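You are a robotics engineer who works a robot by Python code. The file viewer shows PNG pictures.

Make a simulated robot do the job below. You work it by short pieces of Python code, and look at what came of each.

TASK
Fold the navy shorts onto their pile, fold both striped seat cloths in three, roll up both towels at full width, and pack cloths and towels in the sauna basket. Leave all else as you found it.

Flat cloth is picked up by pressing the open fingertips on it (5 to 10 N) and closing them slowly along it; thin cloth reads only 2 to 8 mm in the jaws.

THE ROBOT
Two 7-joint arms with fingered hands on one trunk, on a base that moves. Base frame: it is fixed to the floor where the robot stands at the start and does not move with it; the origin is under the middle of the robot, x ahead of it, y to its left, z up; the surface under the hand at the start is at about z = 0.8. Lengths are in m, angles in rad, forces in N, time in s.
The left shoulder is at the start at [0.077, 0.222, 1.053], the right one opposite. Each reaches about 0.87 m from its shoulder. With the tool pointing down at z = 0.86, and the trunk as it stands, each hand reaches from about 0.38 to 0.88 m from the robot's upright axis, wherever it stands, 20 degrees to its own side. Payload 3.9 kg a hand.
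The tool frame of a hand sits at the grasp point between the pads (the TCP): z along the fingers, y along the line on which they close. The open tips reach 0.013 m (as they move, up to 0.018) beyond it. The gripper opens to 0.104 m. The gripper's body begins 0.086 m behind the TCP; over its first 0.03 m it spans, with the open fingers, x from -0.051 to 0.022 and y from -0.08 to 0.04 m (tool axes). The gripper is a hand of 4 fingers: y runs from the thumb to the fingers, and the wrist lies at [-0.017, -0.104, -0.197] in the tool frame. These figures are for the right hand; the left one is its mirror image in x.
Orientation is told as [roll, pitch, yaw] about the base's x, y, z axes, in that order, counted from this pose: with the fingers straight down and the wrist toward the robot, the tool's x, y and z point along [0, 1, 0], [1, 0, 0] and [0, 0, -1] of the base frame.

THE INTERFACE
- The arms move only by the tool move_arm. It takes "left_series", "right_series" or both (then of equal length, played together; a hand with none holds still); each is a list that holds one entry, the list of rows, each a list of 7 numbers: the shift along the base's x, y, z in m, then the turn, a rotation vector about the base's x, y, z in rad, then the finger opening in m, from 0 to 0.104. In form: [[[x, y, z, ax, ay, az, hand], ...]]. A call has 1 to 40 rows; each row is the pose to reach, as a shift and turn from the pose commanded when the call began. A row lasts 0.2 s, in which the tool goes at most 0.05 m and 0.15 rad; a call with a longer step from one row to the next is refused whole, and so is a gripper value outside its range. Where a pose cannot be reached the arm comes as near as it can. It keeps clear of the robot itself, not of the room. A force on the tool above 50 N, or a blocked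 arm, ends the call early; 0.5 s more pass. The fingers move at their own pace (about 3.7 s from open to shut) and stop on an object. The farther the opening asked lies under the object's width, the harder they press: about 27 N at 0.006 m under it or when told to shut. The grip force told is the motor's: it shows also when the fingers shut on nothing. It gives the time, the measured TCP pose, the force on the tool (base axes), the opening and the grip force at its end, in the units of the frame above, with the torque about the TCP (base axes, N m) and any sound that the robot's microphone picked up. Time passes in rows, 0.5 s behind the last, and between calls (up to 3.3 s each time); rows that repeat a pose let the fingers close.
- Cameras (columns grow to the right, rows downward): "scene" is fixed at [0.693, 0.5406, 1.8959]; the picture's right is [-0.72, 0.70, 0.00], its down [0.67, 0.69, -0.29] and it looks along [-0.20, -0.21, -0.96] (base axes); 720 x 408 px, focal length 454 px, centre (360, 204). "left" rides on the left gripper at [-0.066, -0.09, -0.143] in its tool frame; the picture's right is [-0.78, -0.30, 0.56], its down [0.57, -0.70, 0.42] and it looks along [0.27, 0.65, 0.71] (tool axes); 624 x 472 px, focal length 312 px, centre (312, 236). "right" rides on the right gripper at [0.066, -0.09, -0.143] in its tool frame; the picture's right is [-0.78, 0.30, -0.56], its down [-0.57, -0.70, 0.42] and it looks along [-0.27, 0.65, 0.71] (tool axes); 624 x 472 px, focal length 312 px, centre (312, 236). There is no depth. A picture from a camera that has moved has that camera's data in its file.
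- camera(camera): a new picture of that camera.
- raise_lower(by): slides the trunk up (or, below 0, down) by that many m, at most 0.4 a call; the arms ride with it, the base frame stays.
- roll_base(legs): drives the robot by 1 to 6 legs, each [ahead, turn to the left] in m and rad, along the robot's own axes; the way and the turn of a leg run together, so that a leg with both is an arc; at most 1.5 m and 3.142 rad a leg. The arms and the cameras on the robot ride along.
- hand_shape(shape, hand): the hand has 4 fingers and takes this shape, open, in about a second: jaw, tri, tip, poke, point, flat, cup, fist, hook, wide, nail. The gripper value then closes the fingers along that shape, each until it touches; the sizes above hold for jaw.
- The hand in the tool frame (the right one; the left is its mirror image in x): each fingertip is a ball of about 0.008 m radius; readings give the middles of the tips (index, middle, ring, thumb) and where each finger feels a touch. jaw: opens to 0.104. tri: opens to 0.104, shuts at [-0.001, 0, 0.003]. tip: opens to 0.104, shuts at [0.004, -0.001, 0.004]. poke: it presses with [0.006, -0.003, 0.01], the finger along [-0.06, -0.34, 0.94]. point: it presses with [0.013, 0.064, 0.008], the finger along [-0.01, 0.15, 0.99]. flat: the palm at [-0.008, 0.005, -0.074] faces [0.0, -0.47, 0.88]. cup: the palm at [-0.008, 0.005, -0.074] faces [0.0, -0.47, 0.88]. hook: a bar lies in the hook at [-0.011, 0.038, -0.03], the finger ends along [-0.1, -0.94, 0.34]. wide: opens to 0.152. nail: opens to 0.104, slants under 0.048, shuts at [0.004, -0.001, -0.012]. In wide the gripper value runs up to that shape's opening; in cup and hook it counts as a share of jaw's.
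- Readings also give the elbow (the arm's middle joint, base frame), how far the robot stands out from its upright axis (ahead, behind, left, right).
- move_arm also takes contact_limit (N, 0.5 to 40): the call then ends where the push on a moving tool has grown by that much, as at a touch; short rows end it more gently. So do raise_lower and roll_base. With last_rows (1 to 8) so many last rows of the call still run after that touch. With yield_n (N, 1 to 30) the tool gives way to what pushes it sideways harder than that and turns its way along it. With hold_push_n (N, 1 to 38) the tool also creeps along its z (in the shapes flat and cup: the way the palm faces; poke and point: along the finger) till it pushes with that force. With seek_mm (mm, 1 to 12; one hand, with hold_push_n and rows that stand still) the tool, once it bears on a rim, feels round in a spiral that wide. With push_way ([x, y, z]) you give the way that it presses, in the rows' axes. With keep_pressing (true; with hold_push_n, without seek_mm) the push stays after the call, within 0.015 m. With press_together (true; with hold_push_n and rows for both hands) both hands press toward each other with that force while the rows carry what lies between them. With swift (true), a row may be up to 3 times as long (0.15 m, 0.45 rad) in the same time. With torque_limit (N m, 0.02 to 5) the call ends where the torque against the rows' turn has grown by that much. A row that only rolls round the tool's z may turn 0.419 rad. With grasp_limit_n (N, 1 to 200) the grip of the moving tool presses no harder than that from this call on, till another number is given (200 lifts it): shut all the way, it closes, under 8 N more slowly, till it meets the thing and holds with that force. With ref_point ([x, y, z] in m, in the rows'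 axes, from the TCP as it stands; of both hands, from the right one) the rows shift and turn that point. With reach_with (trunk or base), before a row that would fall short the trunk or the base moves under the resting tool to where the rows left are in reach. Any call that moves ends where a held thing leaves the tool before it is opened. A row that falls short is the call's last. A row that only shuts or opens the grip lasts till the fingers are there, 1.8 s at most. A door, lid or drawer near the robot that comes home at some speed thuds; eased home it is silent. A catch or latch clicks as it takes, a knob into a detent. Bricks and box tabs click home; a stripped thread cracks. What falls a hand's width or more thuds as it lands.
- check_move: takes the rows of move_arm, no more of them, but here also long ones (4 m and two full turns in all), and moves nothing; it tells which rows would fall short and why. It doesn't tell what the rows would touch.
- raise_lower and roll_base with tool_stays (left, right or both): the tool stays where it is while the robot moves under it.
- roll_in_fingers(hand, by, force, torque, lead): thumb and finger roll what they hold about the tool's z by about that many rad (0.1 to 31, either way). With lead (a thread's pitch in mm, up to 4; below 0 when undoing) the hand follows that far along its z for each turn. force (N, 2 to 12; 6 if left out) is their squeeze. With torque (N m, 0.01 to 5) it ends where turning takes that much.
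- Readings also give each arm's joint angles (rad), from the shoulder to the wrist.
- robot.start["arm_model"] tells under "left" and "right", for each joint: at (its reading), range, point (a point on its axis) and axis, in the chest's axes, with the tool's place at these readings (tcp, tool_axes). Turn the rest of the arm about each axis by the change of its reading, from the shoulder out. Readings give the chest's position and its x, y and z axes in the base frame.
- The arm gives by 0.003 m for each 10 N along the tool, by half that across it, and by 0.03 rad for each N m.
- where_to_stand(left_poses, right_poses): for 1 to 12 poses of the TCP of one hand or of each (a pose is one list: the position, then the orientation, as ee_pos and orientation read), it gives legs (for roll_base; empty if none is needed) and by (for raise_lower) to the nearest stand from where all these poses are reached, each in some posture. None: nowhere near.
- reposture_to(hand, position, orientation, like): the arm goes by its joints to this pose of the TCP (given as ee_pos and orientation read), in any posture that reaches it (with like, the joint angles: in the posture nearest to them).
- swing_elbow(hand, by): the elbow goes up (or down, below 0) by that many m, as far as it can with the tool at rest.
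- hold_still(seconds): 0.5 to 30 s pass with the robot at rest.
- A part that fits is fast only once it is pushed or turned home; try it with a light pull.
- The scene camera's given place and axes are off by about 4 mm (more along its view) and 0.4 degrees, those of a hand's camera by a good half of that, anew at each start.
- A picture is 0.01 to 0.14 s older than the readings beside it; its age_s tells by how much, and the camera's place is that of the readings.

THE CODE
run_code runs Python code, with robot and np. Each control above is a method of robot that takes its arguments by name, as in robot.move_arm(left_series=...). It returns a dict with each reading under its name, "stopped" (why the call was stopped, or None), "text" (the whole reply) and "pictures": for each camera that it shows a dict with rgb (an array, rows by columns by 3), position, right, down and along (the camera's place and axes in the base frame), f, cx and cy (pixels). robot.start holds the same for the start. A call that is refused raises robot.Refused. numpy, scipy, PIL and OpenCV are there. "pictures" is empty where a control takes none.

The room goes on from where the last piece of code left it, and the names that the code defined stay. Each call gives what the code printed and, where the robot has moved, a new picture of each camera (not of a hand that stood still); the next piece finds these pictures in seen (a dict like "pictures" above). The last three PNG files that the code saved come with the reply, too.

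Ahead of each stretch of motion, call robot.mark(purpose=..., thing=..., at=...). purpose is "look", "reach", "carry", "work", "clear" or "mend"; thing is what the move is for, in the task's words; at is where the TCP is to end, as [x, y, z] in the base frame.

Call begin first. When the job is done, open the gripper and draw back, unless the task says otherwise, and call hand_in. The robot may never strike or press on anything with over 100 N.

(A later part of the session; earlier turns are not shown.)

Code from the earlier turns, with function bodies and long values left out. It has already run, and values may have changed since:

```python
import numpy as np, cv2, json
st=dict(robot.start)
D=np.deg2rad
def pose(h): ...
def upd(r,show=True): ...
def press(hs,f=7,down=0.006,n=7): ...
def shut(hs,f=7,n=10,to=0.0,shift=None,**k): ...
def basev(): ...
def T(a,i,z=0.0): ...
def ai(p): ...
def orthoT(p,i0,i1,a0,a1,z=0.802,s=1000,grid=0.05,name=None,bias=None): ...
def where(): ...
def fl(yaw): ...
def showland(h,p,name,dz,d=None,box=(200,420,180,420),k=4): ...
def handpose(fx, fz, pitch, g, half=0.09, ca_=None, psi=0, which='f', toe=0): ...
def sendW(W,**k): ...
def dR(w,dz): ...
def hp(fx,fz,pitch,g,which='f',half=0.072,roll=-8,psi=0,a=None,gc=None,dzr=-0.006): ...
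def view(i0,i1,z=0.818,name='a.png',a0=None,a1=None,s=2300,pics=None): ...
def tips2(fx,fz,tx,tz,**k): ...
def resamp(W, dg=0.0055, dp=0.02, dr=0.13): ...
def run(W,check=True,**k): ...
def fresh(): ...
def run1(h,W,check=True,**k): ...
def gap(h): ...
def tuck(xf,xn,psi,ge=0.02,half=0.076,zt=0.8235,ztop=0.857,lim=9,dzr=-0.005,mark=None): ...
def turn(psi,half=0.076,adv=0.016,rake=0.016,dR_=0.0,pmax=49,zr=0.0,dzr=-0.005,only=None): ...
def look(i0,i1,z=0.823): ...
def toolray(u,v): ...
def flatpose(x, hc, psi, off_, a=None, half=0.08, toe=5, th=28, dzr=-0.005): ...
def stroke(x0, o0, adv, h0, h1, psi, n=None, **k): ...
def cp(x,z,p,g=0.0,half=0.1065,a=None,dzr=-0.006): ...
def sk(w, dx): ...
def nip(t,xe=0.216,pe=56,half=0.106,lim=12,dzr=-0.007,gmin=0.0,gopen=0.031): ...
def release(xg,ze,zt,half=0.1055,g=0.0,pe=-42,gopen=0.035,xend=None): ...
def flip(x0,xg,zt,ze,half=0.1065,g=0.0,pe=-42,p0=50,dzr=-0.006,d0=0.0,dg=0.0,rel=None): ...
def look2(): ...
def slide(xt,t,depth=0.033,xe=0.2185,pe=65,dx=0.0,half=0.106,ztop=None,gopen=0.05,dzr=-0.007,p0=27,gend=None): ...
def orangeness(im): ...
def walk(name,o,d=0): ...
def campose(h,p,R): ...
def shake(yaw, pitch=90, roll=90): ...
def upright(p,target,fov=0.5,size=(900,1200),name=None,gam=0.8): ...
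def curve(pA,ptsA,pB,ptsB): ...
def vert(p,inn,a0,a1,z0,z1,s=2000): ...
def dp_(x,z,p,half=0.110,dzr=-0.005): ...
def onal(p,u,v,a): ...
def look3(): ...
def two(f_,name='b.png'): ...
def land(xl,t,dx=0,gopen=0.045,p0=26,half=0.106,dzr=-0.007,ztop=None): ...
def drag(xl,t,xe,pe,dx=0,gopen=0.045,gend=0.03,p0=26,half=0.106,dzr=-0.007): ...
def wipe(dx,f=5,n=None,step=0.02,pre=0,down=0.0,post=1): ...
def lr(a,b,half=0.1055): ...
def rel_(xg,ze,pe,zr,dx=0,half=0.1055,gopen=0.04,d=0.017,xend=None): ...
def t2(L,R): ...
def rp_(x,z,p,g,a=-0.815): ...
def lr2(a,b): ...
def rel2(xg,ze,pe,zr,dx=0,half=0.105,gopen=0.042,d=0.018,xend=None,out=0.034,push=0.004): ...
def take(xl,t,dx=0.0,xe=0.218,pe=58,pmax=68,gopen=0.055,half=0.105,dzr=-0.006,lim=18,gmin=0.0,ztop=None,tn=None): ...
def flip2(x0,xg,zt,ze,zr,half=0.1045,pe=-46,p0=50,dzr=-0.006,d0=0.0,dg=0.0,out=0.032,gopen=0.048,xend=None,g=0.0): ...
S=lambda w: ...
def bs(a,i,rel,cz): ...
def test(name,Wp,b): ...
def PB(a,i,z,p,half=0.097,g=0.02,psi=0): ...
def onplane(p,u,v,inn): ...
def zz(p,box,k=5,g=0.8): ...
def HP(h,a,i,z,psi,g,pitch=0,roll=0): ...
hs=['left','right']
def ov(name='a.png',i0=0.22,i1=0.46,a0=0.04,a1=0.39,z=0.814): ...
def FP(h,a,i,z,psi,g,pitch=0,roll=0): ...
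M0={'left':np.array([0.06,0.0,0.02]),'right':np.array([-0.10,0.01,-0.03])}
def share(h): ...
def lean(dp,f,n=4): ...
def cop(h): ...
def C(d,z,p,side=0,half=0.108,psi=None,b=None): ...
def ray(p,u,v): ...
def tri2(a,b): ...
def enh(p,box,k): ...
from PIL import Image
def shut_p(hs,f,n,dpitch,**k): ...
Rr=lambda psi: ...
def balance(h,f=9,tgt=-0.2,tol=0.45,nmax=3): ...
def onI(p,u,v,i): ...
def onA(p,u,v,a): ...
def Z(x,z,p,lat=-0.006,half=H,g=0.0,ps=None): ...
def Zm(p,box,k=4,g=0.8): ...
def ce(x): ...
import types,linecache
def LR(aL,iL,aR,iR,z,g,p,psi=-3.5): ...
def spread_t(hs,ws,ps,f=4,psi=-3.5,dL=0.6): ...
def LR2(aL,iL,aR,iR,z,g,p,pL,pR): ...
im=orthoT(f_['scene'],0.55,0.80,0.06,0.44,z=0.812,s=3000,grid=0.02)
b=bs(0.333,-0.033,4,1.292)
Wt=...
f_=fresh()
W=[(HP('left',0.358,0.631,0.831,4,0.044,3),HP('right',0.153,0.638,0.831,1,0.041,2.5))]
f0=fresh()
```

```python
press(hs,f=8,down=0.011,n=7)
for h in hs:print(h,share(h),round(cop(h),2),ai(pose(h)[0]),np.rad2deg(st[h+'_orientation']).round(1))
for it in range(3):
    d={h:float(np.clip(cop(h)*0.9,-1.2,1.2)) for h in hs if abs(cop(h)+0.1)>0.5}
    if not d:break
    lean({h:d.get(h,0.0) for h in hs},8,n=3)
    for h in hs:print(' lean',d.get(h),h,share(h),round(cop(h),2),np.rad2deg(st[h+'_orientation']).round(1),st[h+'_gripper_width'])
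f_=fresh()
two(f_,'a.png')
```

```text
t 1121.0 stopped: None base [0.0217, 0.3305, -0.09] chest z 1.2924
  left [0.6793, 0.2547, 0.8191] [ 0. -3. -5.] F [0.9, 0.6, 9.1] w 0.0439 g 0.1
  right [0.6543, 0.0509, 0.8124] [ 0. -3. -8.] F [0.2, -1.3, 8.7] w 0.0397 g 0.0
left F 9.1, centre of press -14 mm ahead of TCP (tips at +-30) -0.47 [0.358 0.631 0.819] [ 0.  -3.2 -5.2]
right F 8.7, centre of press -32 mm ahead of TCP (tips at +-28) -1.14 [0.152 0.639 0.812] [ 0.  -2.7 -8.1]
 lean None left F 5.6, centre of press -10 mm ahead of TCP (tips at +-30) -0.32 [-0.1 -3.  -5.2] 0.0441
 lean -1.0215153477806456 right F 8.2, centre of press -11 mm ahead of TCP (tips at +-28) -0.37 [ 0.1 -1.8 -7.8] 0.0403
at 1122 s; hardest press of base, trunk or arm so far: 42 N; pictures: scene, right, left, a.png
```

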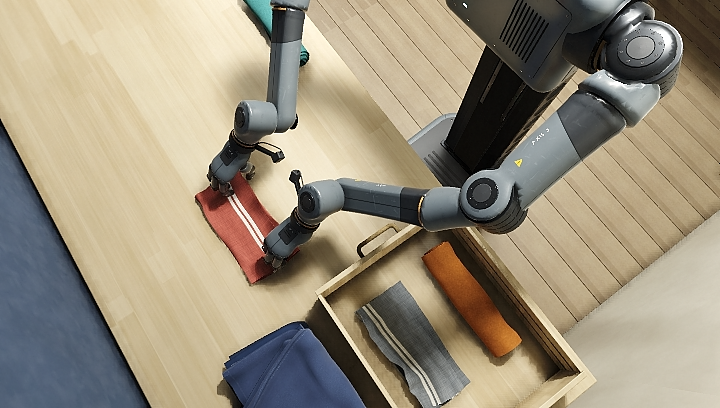

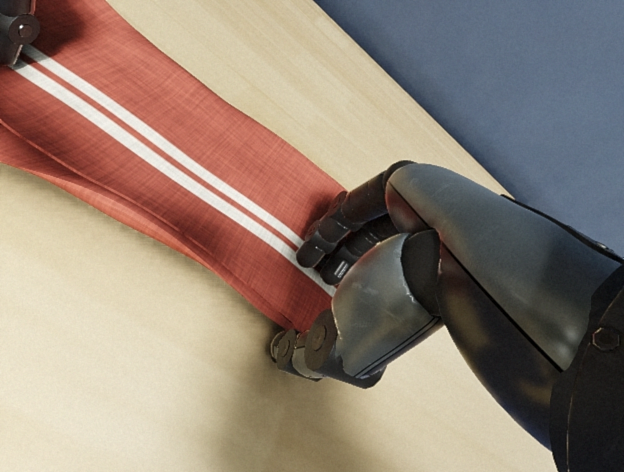

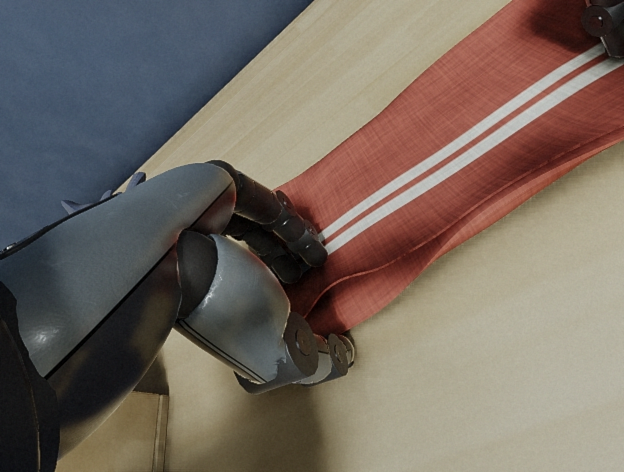

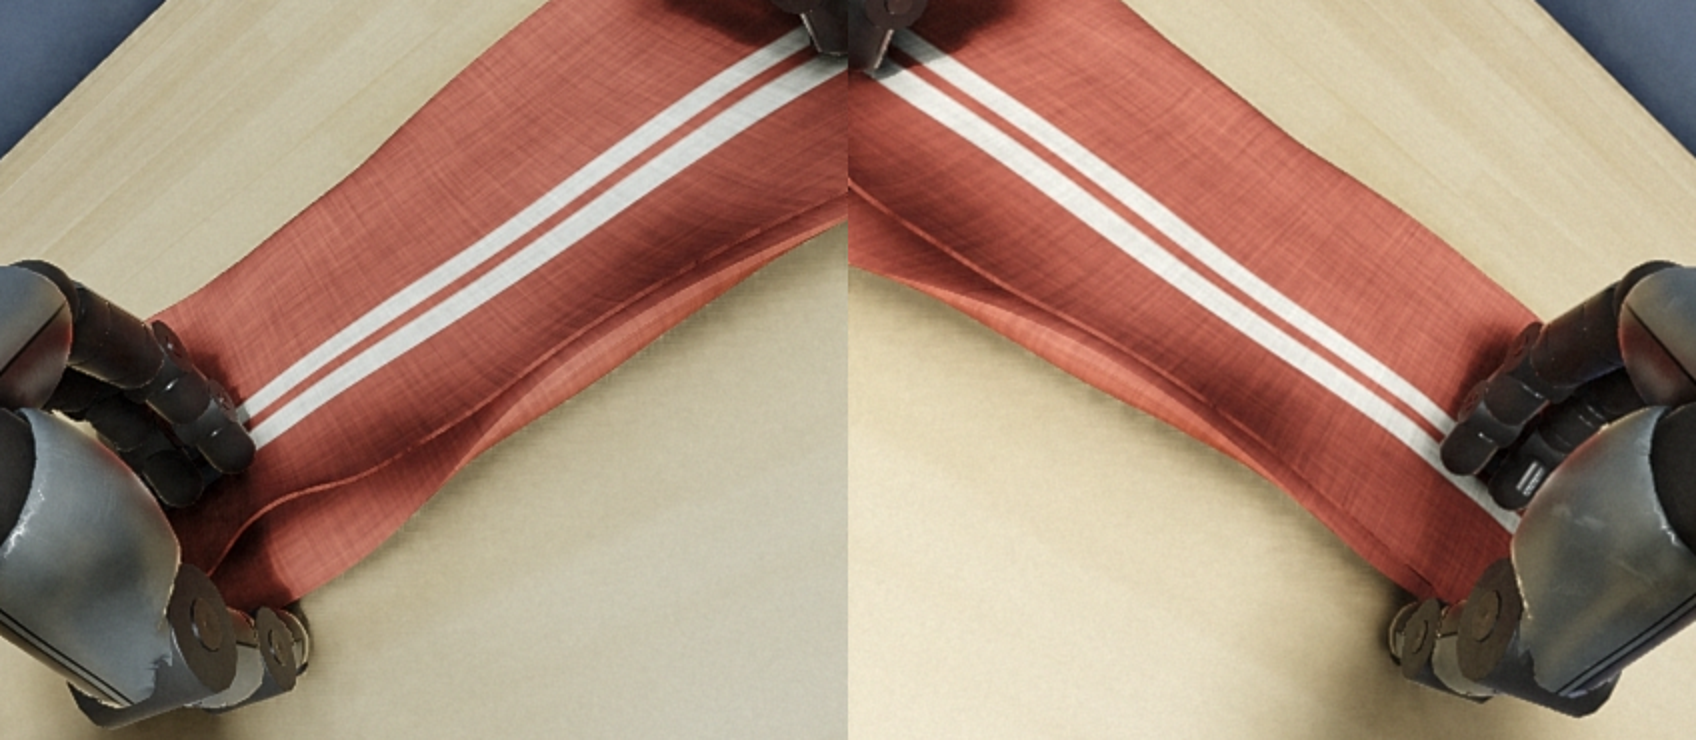

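```python
r=shut_p(hs,8,8,3.5)
if r['stopped']: r=shut(hs,f=7,n=1)
for h in hs:print(h,gap(h),np.array(st[h+'_fingertips']).round(4).tolist())
f_=fresh()
two(f_,'a.png')
a=Zm(f_['left'],(250,490,160,400),4);b=Zm(f_['right'],(134,374,160,400),4)
Image.fromarray(np.hstack([a,b])).save('b.png')
```

```text
t 1125.7 stopped: None base [0.0217, 0.3305, -0.09] chest z 1.2924
  left [0.6798, 0.2541, 0.8178] [ 0. -7. -5.] F [-1.0, -1.1, 9.7] w 0.0128 g 26.7
  right [0.6555, 0.0518, 0.8102] [ 0. -6. -8.] F [0.2, 0.7, 8.1] w 0.012 g 27.2
left -0.0006999999999999992 [[-0.0082, 0.0144, 0.0024], [0.0116, 0.0142, 0.0029], [0.0304, 0.0114, 0.0007], [-0.0021, -0.002, -0.0014]]
right 0.0007999999999999986 [[0.0077, 0.0122, 0.0033], [-0.0115, 0.0144, 0.0031], [-0.029, 0.0097, -0.0001], [0.0007, -0.0045, -0.0006]]
at 1126 s; hardest press of base, trunk or arm so far: 42 N; pictures: scene, right, left, a.png, b.png
```

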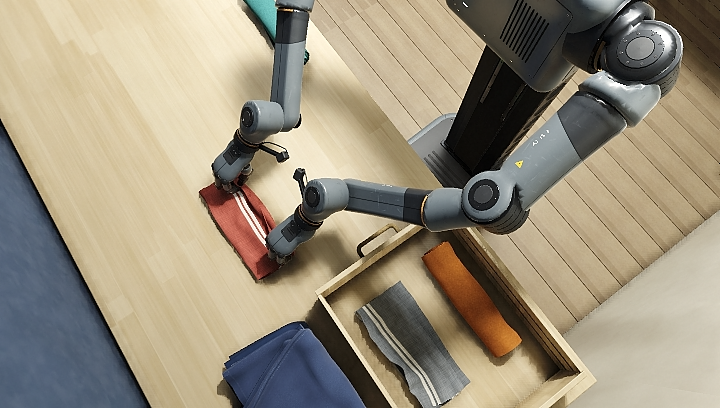

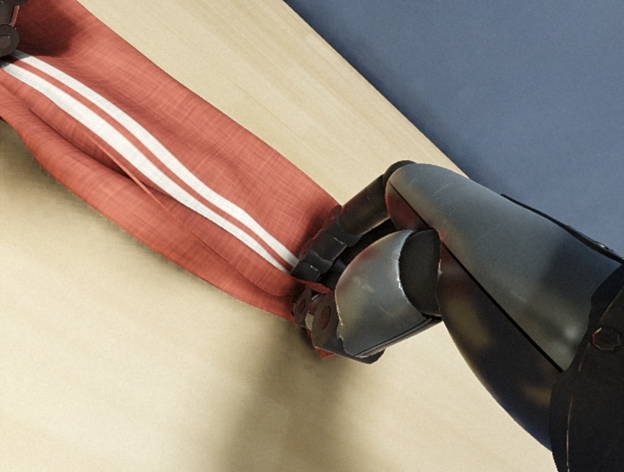

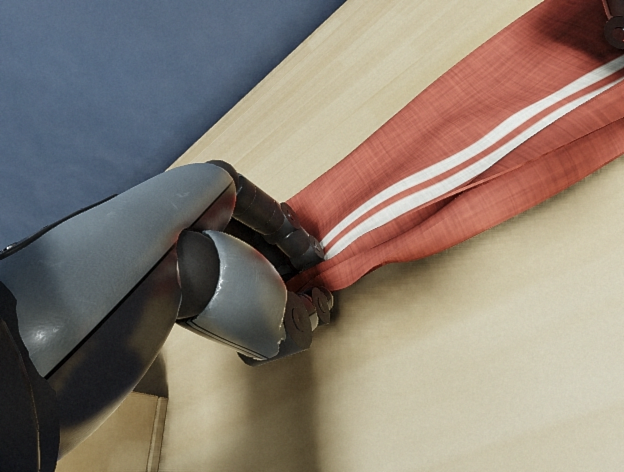

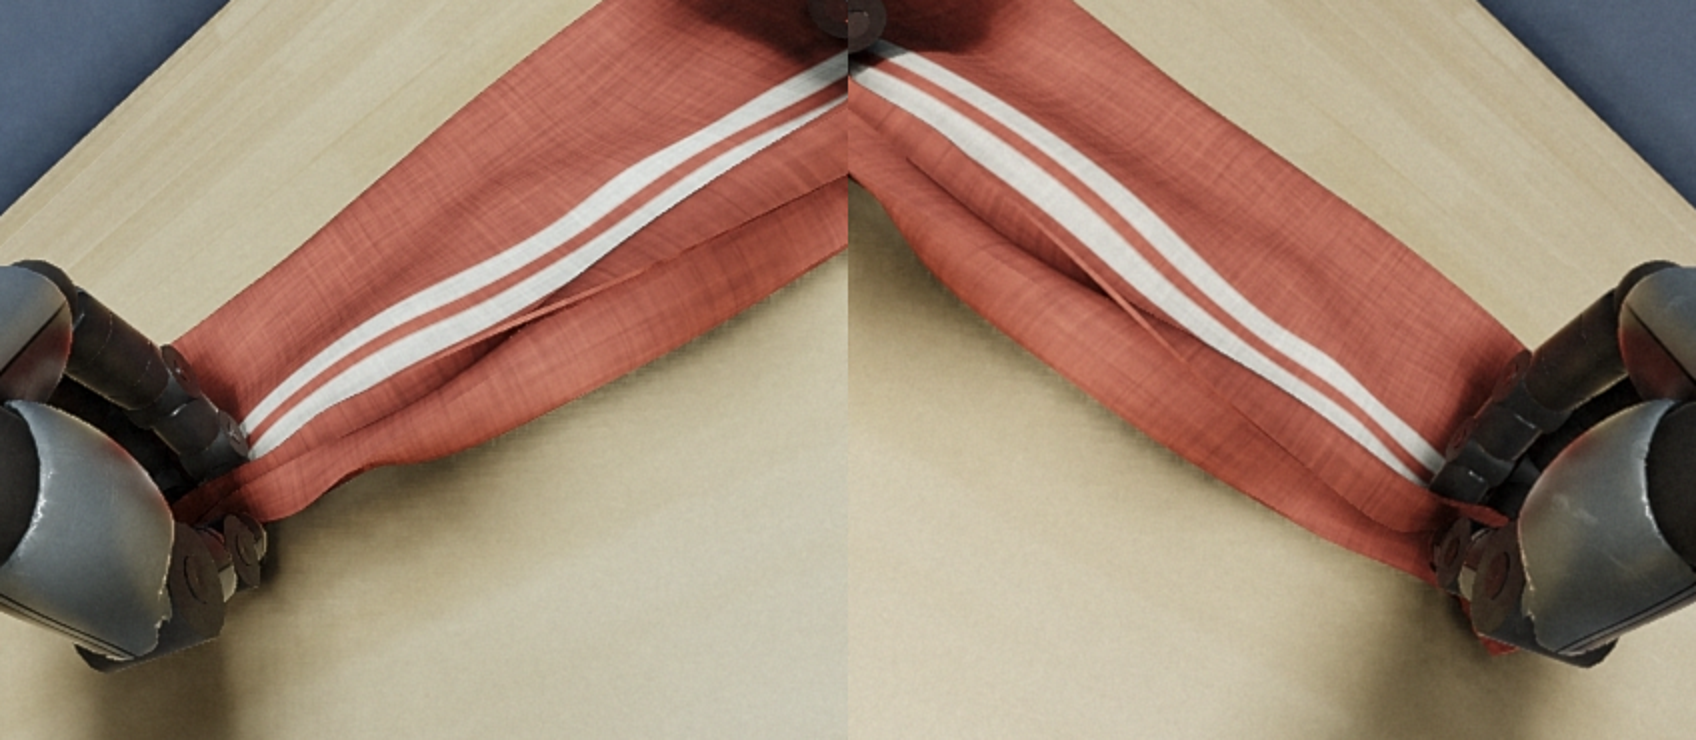

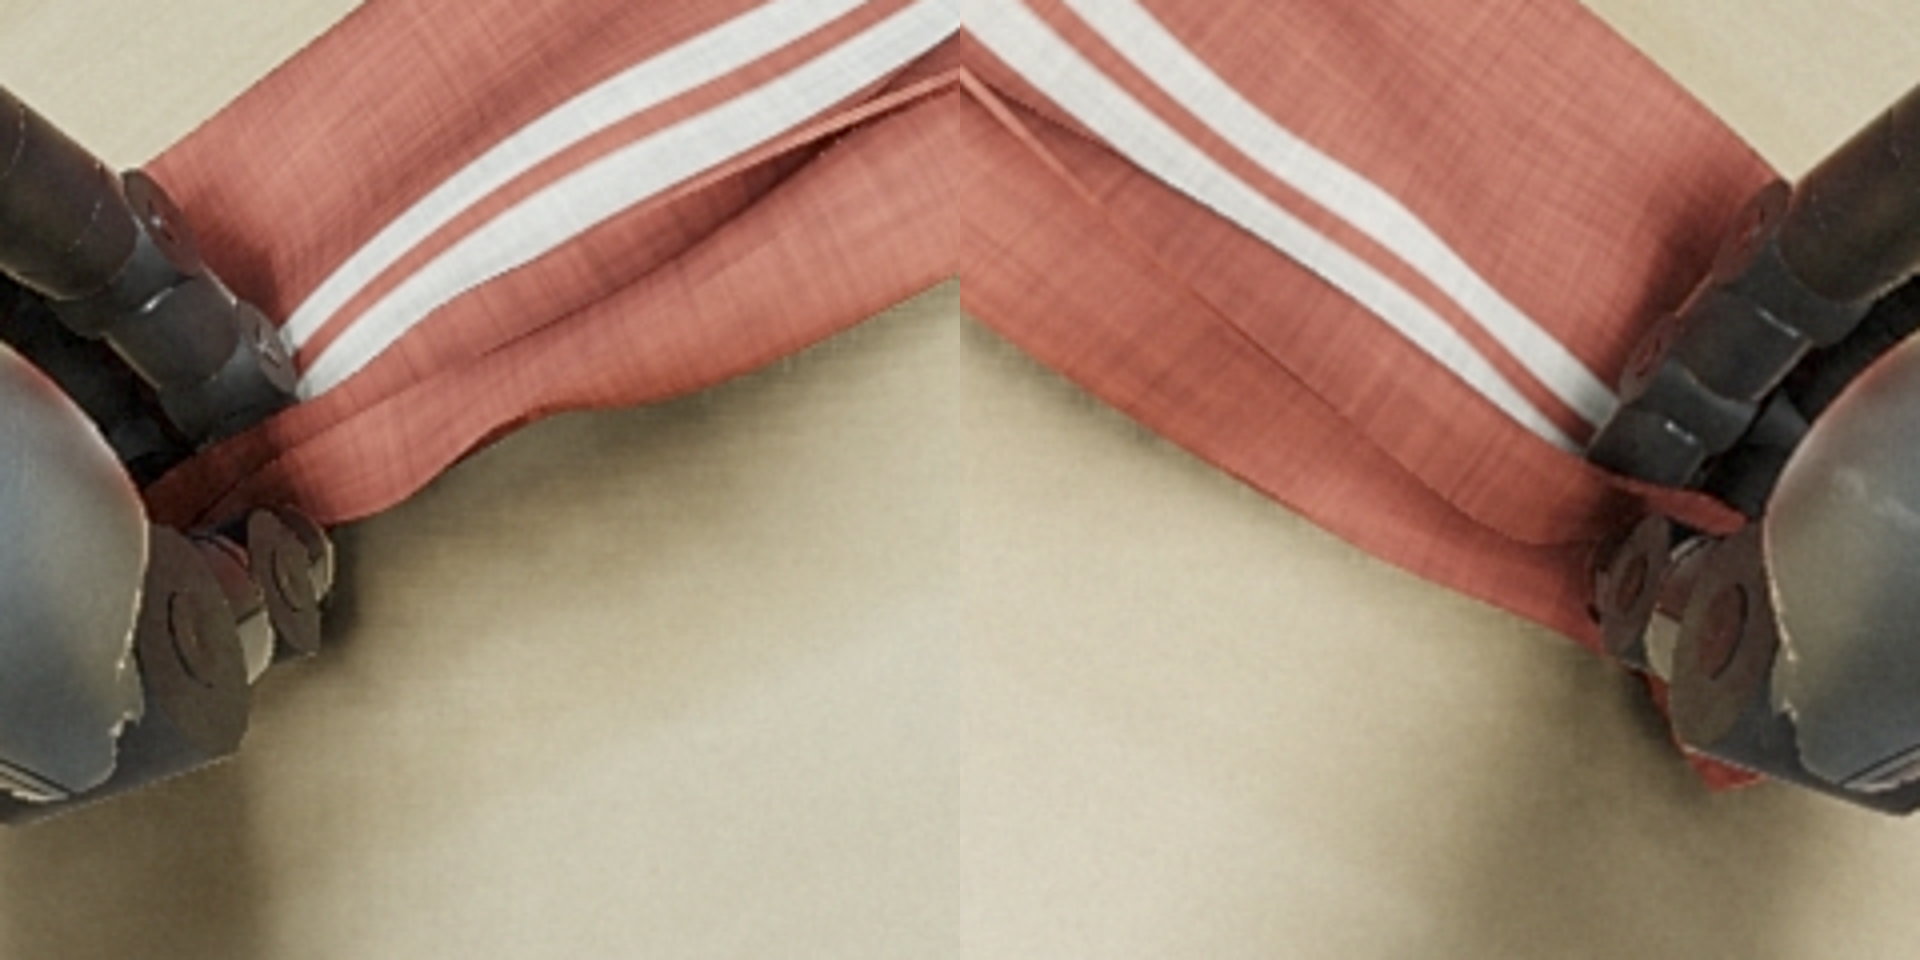

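```python
robot.mark(purpose='carry',thing='red striped seat cloth',at=[float(x) for x in T(0.256,0.645,0.865)])
H2=0.1035
W=[PB(0.256,0.637,0.835,4,H2,0.0,2),PB(0.256,0.648,0.868,0,H2,0.0,2)]
run(W,dp=0.010)
f_=fresh()
two(f_,'a.png')
a=Zm(f_['left'],(250,550,160,460),3);b=Zm(f_['right'],(74,374,160,460),3)
Image.fromarray(np.hstack([a,b])).save('b.png')
```

```text
t 1127.4 stopped: None base [0.0217, 0.3305, -0.09] chest z 1.2923
  left [0.6926, 0.2543, 0.8614] [ 0.  1. -7.] F [-0.5, -2.2, 0.2] w 0.0092 g 26.9
  right [0.6665, 0.0487, 0.8545] [ 0.  1. -7.] F [0.8, 2.5, -0.6] w 0.0076 g 27.7
at 1128 s; hardest press of base, trunk or arm so far: 42 N; pictures: scene, right, left, a.png, b.png
```

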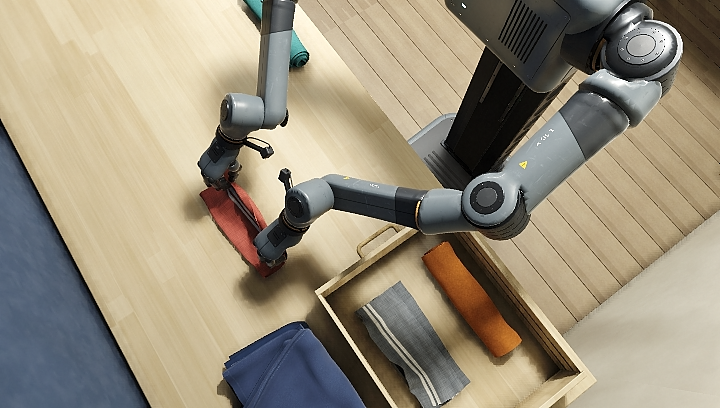

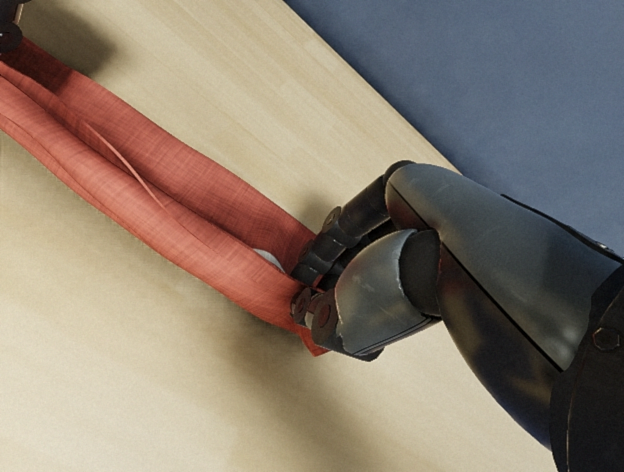

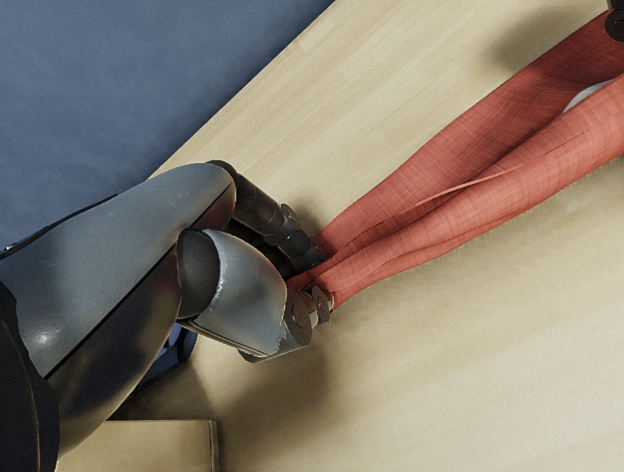

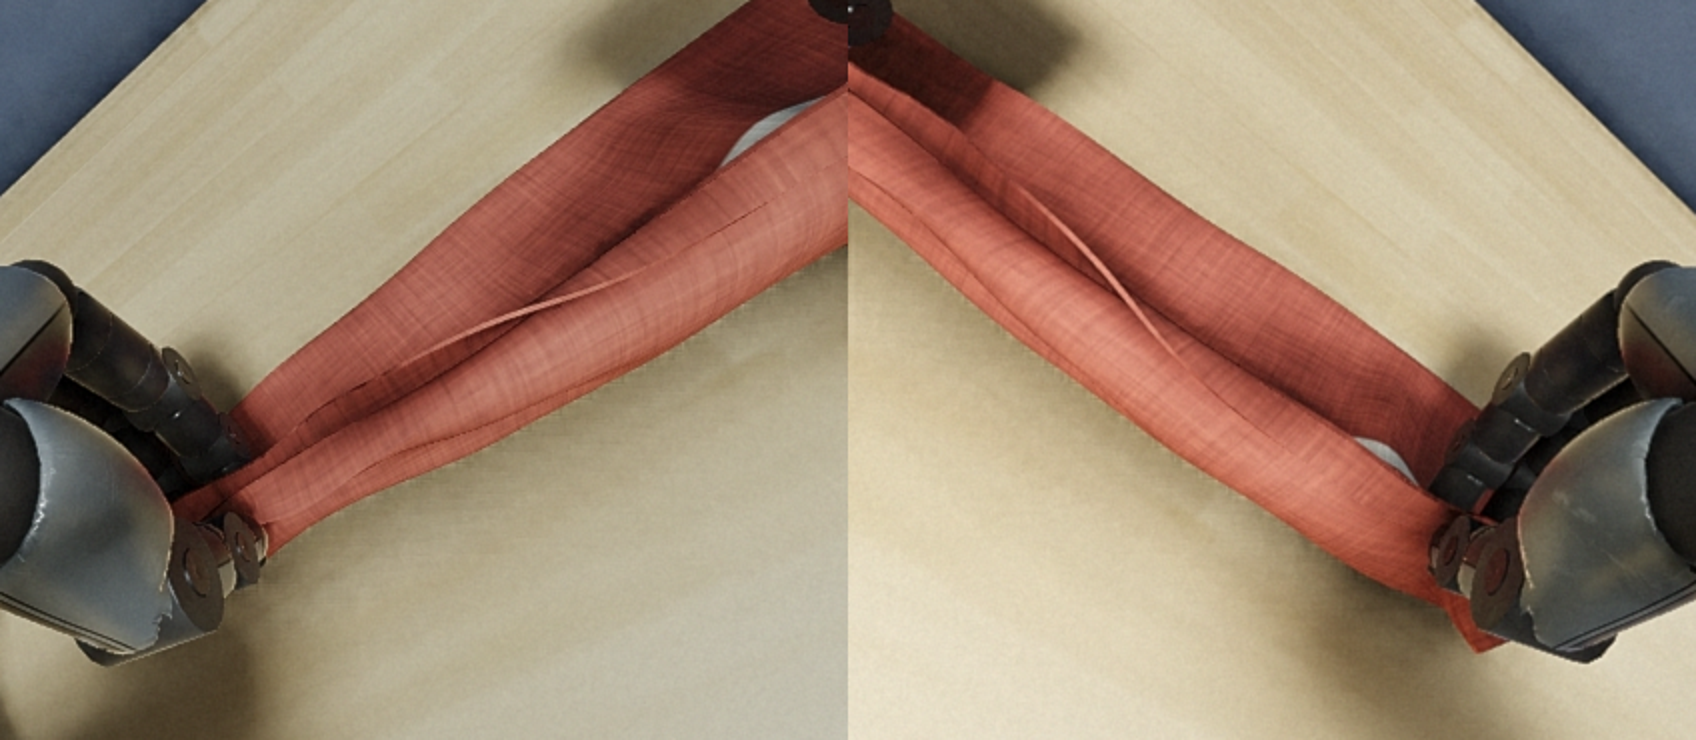

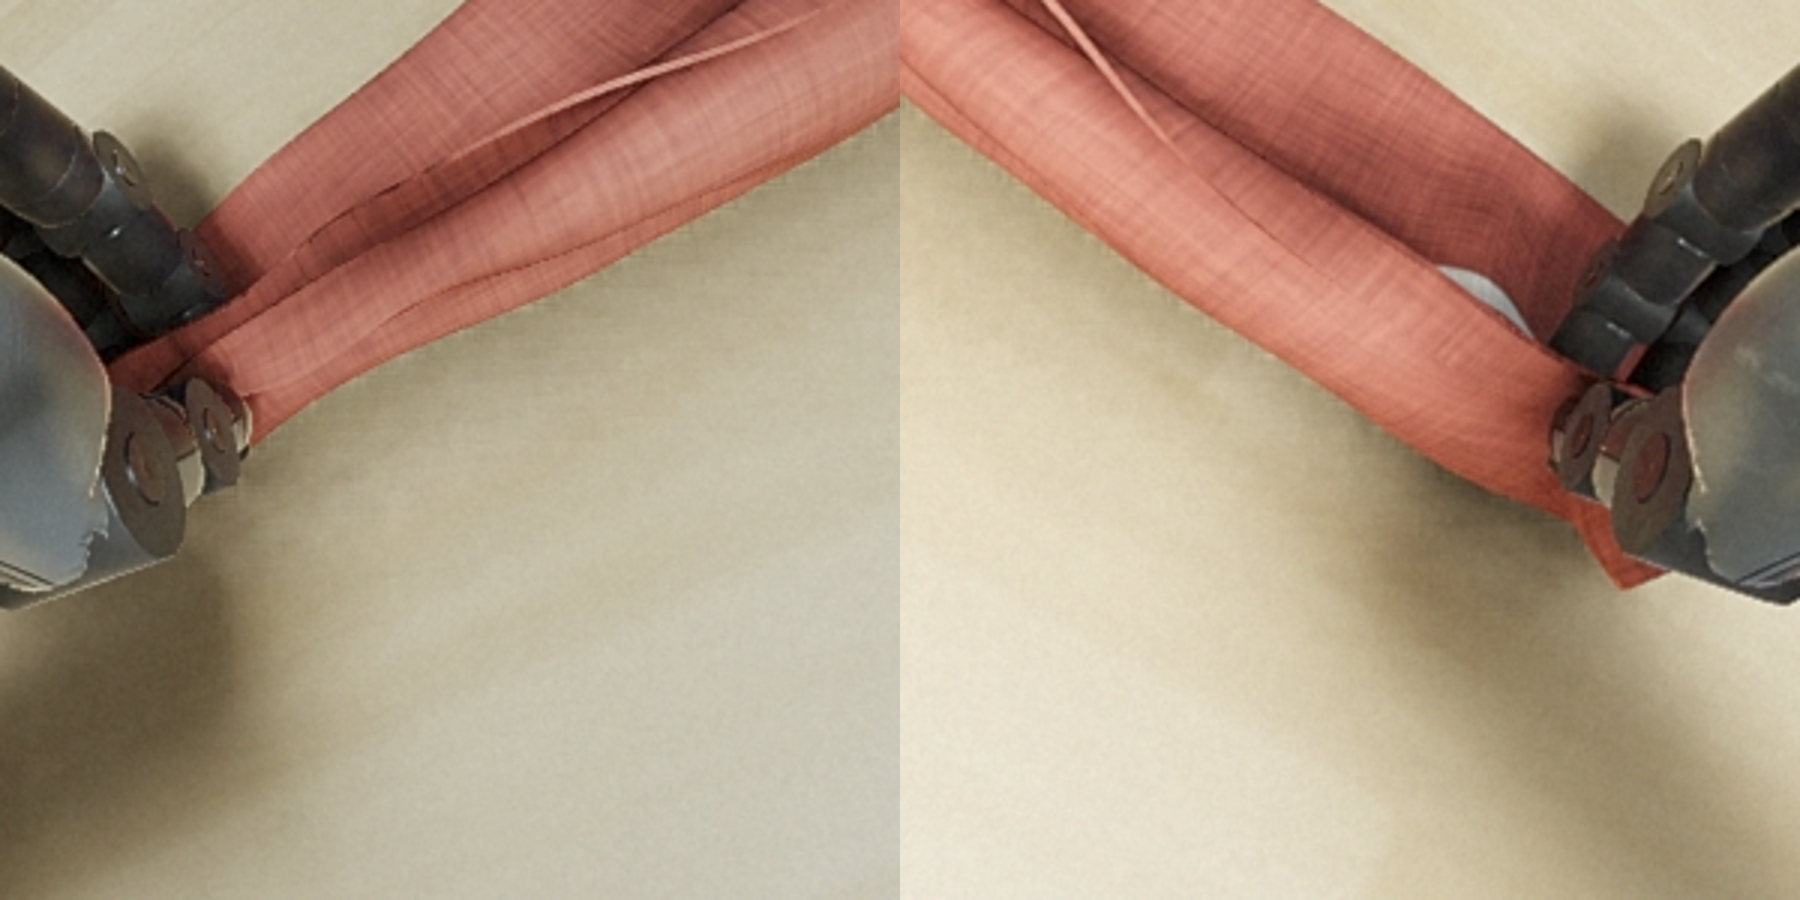

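```python
H2=0.102
robot.mark(purpose='carry',thing='red striped seat cloth',at=[float(x) for x in T(0.40,0.62,1.065)])
W=[PB(0.257,0.668,0.92,0,H2,0.0,2),PB(0.29,0.655,1.0,0,H2,0.0,0),PB(0.33,0.64,1.065,0,H2,0.0,-6)]
test('red',W,basev())
run(W,dp=0.02)
f_=fresh()
two(f_,'a.png')
Image.fromarray(f_['scene']['rgb'][140:320,170:350]).resize((1080,1080),Image.BICUBIC).save('b.png')
```

```text
red
   l e0.000 m0.83 rim0.24 elb[0.6, 0.32, 1.23] d0.58 | e0.000 m0.98 rim0.30 elb[0.66, 0.32, 1.28] d0.54 | e0.000 m0.88 rim0.35 elb[0.7, 0.3, 1.32] d0.51
   r e0.000 m1.03 rim0.42 elb[-0.05, 0.29, 1.21] d0.53 | e0.000 m0.82 rim0.43 elb[-0.06, 0.29, 1.24] d0.49 | e0.000 m0.68 rim0.44 elb[-0.05, 0.3, 1.26] d0.47
t 1130.8 stopped: None base [0.0217, 0.3305, -0.089] chest z 1.2898
  left [0.7101, 0.3258, 1.0657] [  0.  -0. -15.] F [-0.3, -1.4, 0.3] w 0.009 g 27.2
  right [0.6574, 0.128, 1.0599] [ -0.   0. -15.] F [0.8, 1.6, -0.6] w 0.0067 g 27.3
at 1131 s; hardest press of base, trunk or arm so far: 42 N; pictures: scene, right, left, a.png, b.png
```

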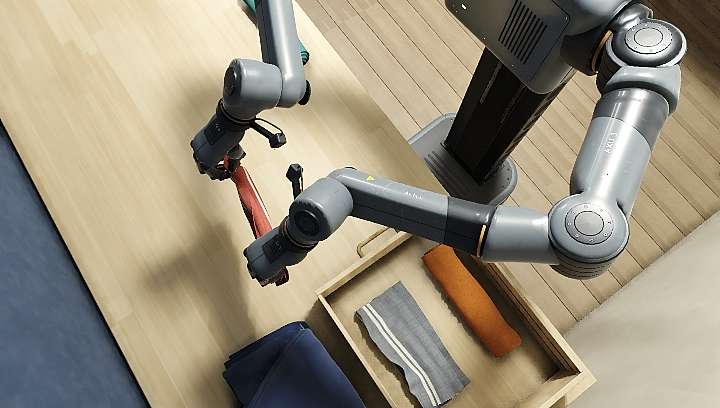

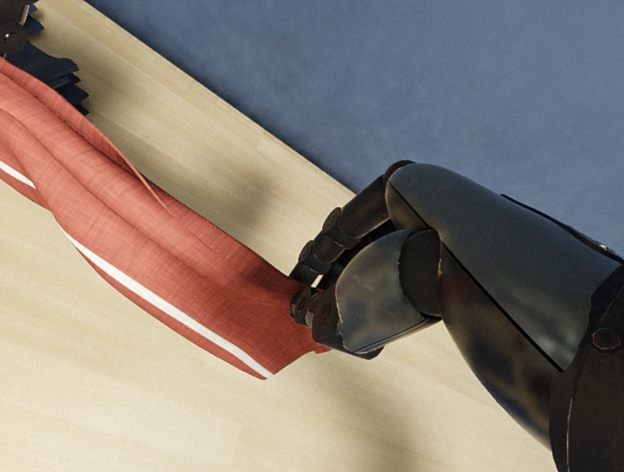

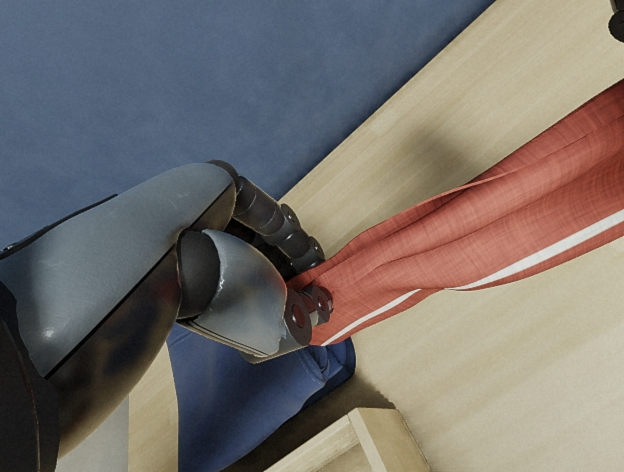

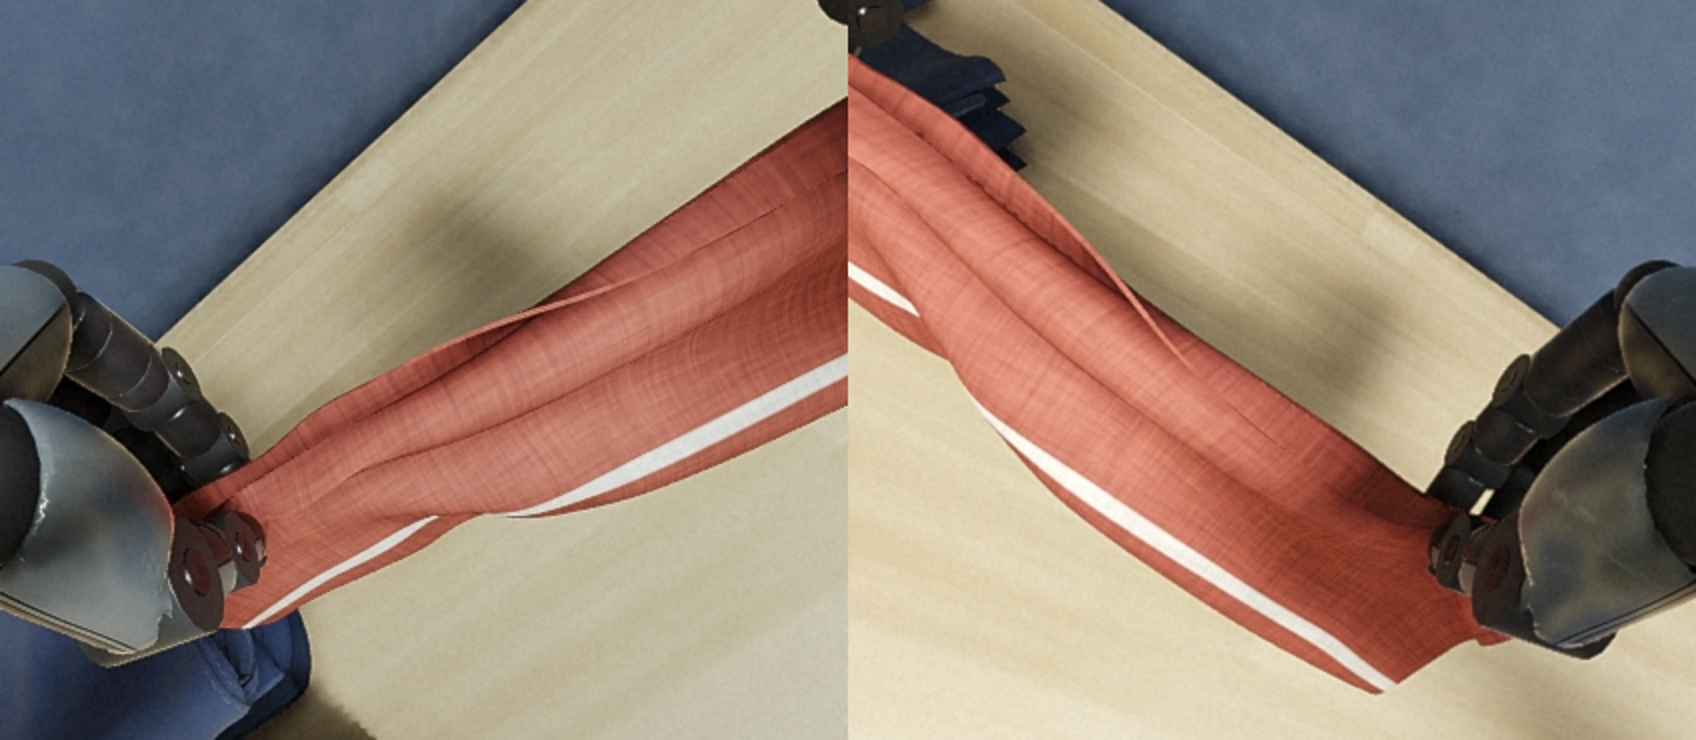

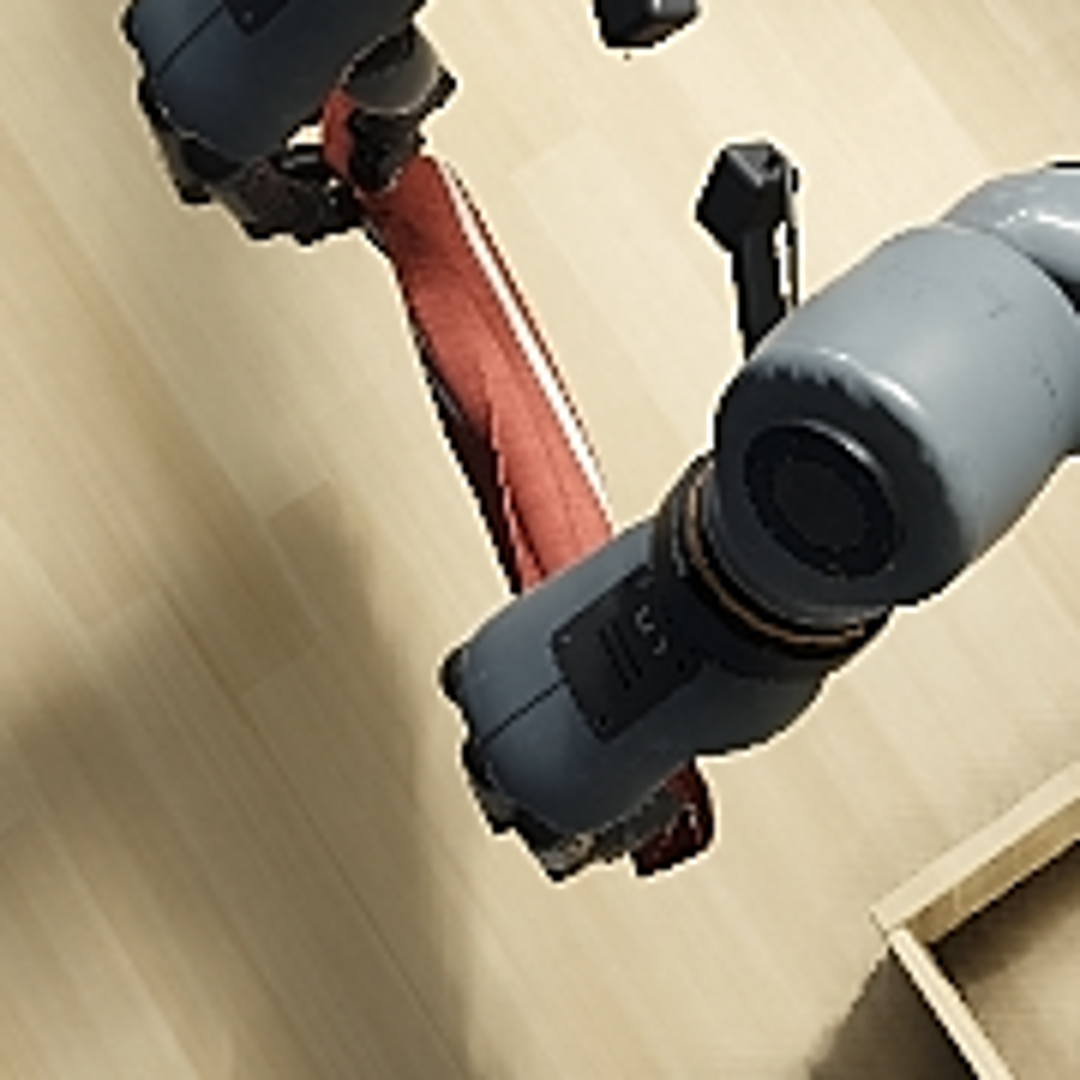

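```python
p=f_['scene']
print([onA(p,170+650/6,140+872/6,a) for a in(0.455,0.46,0.465,0.47)])
print('mid stripe R',[onplane(f_['right'],270,377,i) for i in(0.60,0.61,0.62)],'L',[onplane(f_['left'],323,345,i) for i in(0.63,0.64,0.65)])
print(ai(pose('left')[0]),ai(pose('right')[0]))
t=tri2((f_['right'],270,377),(p,170+440/6,140+160/6));print(t)
```

```text
[array([0.455, 0.677, 0.944]), array([0.46 , 0.675, 0.969]), array([0.465, 0.673, 0.995]), array([0.47 , 0.671, 1.02 ])]
mid stripe R [array([0.208, 0.6  , 0.991]), array([0.189, 0.61 , 0.951]), array([0.171, 0.62 , 0.91 ])] L [array([0.444, 0.63 , 1.056]), array([0.453, 0.64 , 1.035]), array([0.462, 0.65 , 1.015])]
[0.433 0.651 1.066] [0.229 0.63  1.06 ]
(array([0.208, 0.6  , 0.99 ]), 0.0006)
at 1131 s; hardest press of base, trunk or arm so far: 42 N; pictures: none, as the robot has not moved
```

```python
robot.mark(purpose='carry',thing='red striped seat cloth to the sauna basket',at=[float(x) for x in T(0.722,0.548,0.95)])
r=upd(robot.roll_base(legs=[[0.0,float(D(18))]]));where()
W=[PB(0.66,0.565,1.066,0,H2,0.0,4),PB(0.718,0.548,1.04,0,H2,0.0,0),PB(0.722,0.546,0.952,0,H2,0.0,0)]
test('red',W,basev())
run(W,dp=0.022)
print(ai(pose('left')[0]),ai(pose('right')[0]))
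f_=fresh()
two(f_,'a.png')
im=orthoT(f_['scene'],0.37,0.67,0.52,0.92,z=0.85,s=2500,grid=0.02)
Image.fromarray(((im/255.)**0.65*255).astype(np.uint8)).save('b.png')
```

```text
t 1133.2 stopped: None base [0.0242, 0.3319, 0.229] chest z 1.2899
  left [0.6786, 0.5407, 1.0646] [0. 0. 3.] F [0.0, -1.9, 0.3] w 0.009 g 26.5
  right [0.6905, 0.3359, 1.0595] [-0. -0.  3.] F [0.0, 1.7, -0.5] w 0.0063 g 27.1
base [ 0.332 -0.028] rel 22.1 chest 1.2899 elbows [0.784 0.168 1.321] [0.072 0.407 1.258]
red
   l e0.000 m0.90 rim0.38 elb[0.82, 0.11, 1.33] d0.52 | e0.000 m1.03 rim0.34 elb[0.83, 0.1, 1.32] d0.55 | e0.000 m0.97 rim0.26 elb[0.82, 0.12, 1.28] d0.56
   r e0.000 m0.47 rim0.34 elb[0.19, 0.42, 1.24] d0.50 | e0.000 m0.44 rim0.32 elb[0.25, 0.4, 1.23] d0.54 | e0.000 m0.59 rim0.24 elb[0.26, 0.39, 1.2] d0.56
t 1137.2 stopped: None base [0.0242, 0.3319, 0.229] chest z 1.29
  left [0.6678, 0.7282, 0.9516] [ 0.  0. -9.] F [-0.2, -1.0, 0.2] w 0.009 g 27.1
  right [0.6358, 0.5262, 0.9458] [-0.  0. -9.] F [0.5, 0.9, -0.3] w 0.0061 g 27.1
[0.824 0.546 0.952] [0.619 0.546 0.946]
at 1138 s; hardest press of base, trunk or arm so far: 42 N; pictures: scene, right, left, a.png, b.png
```

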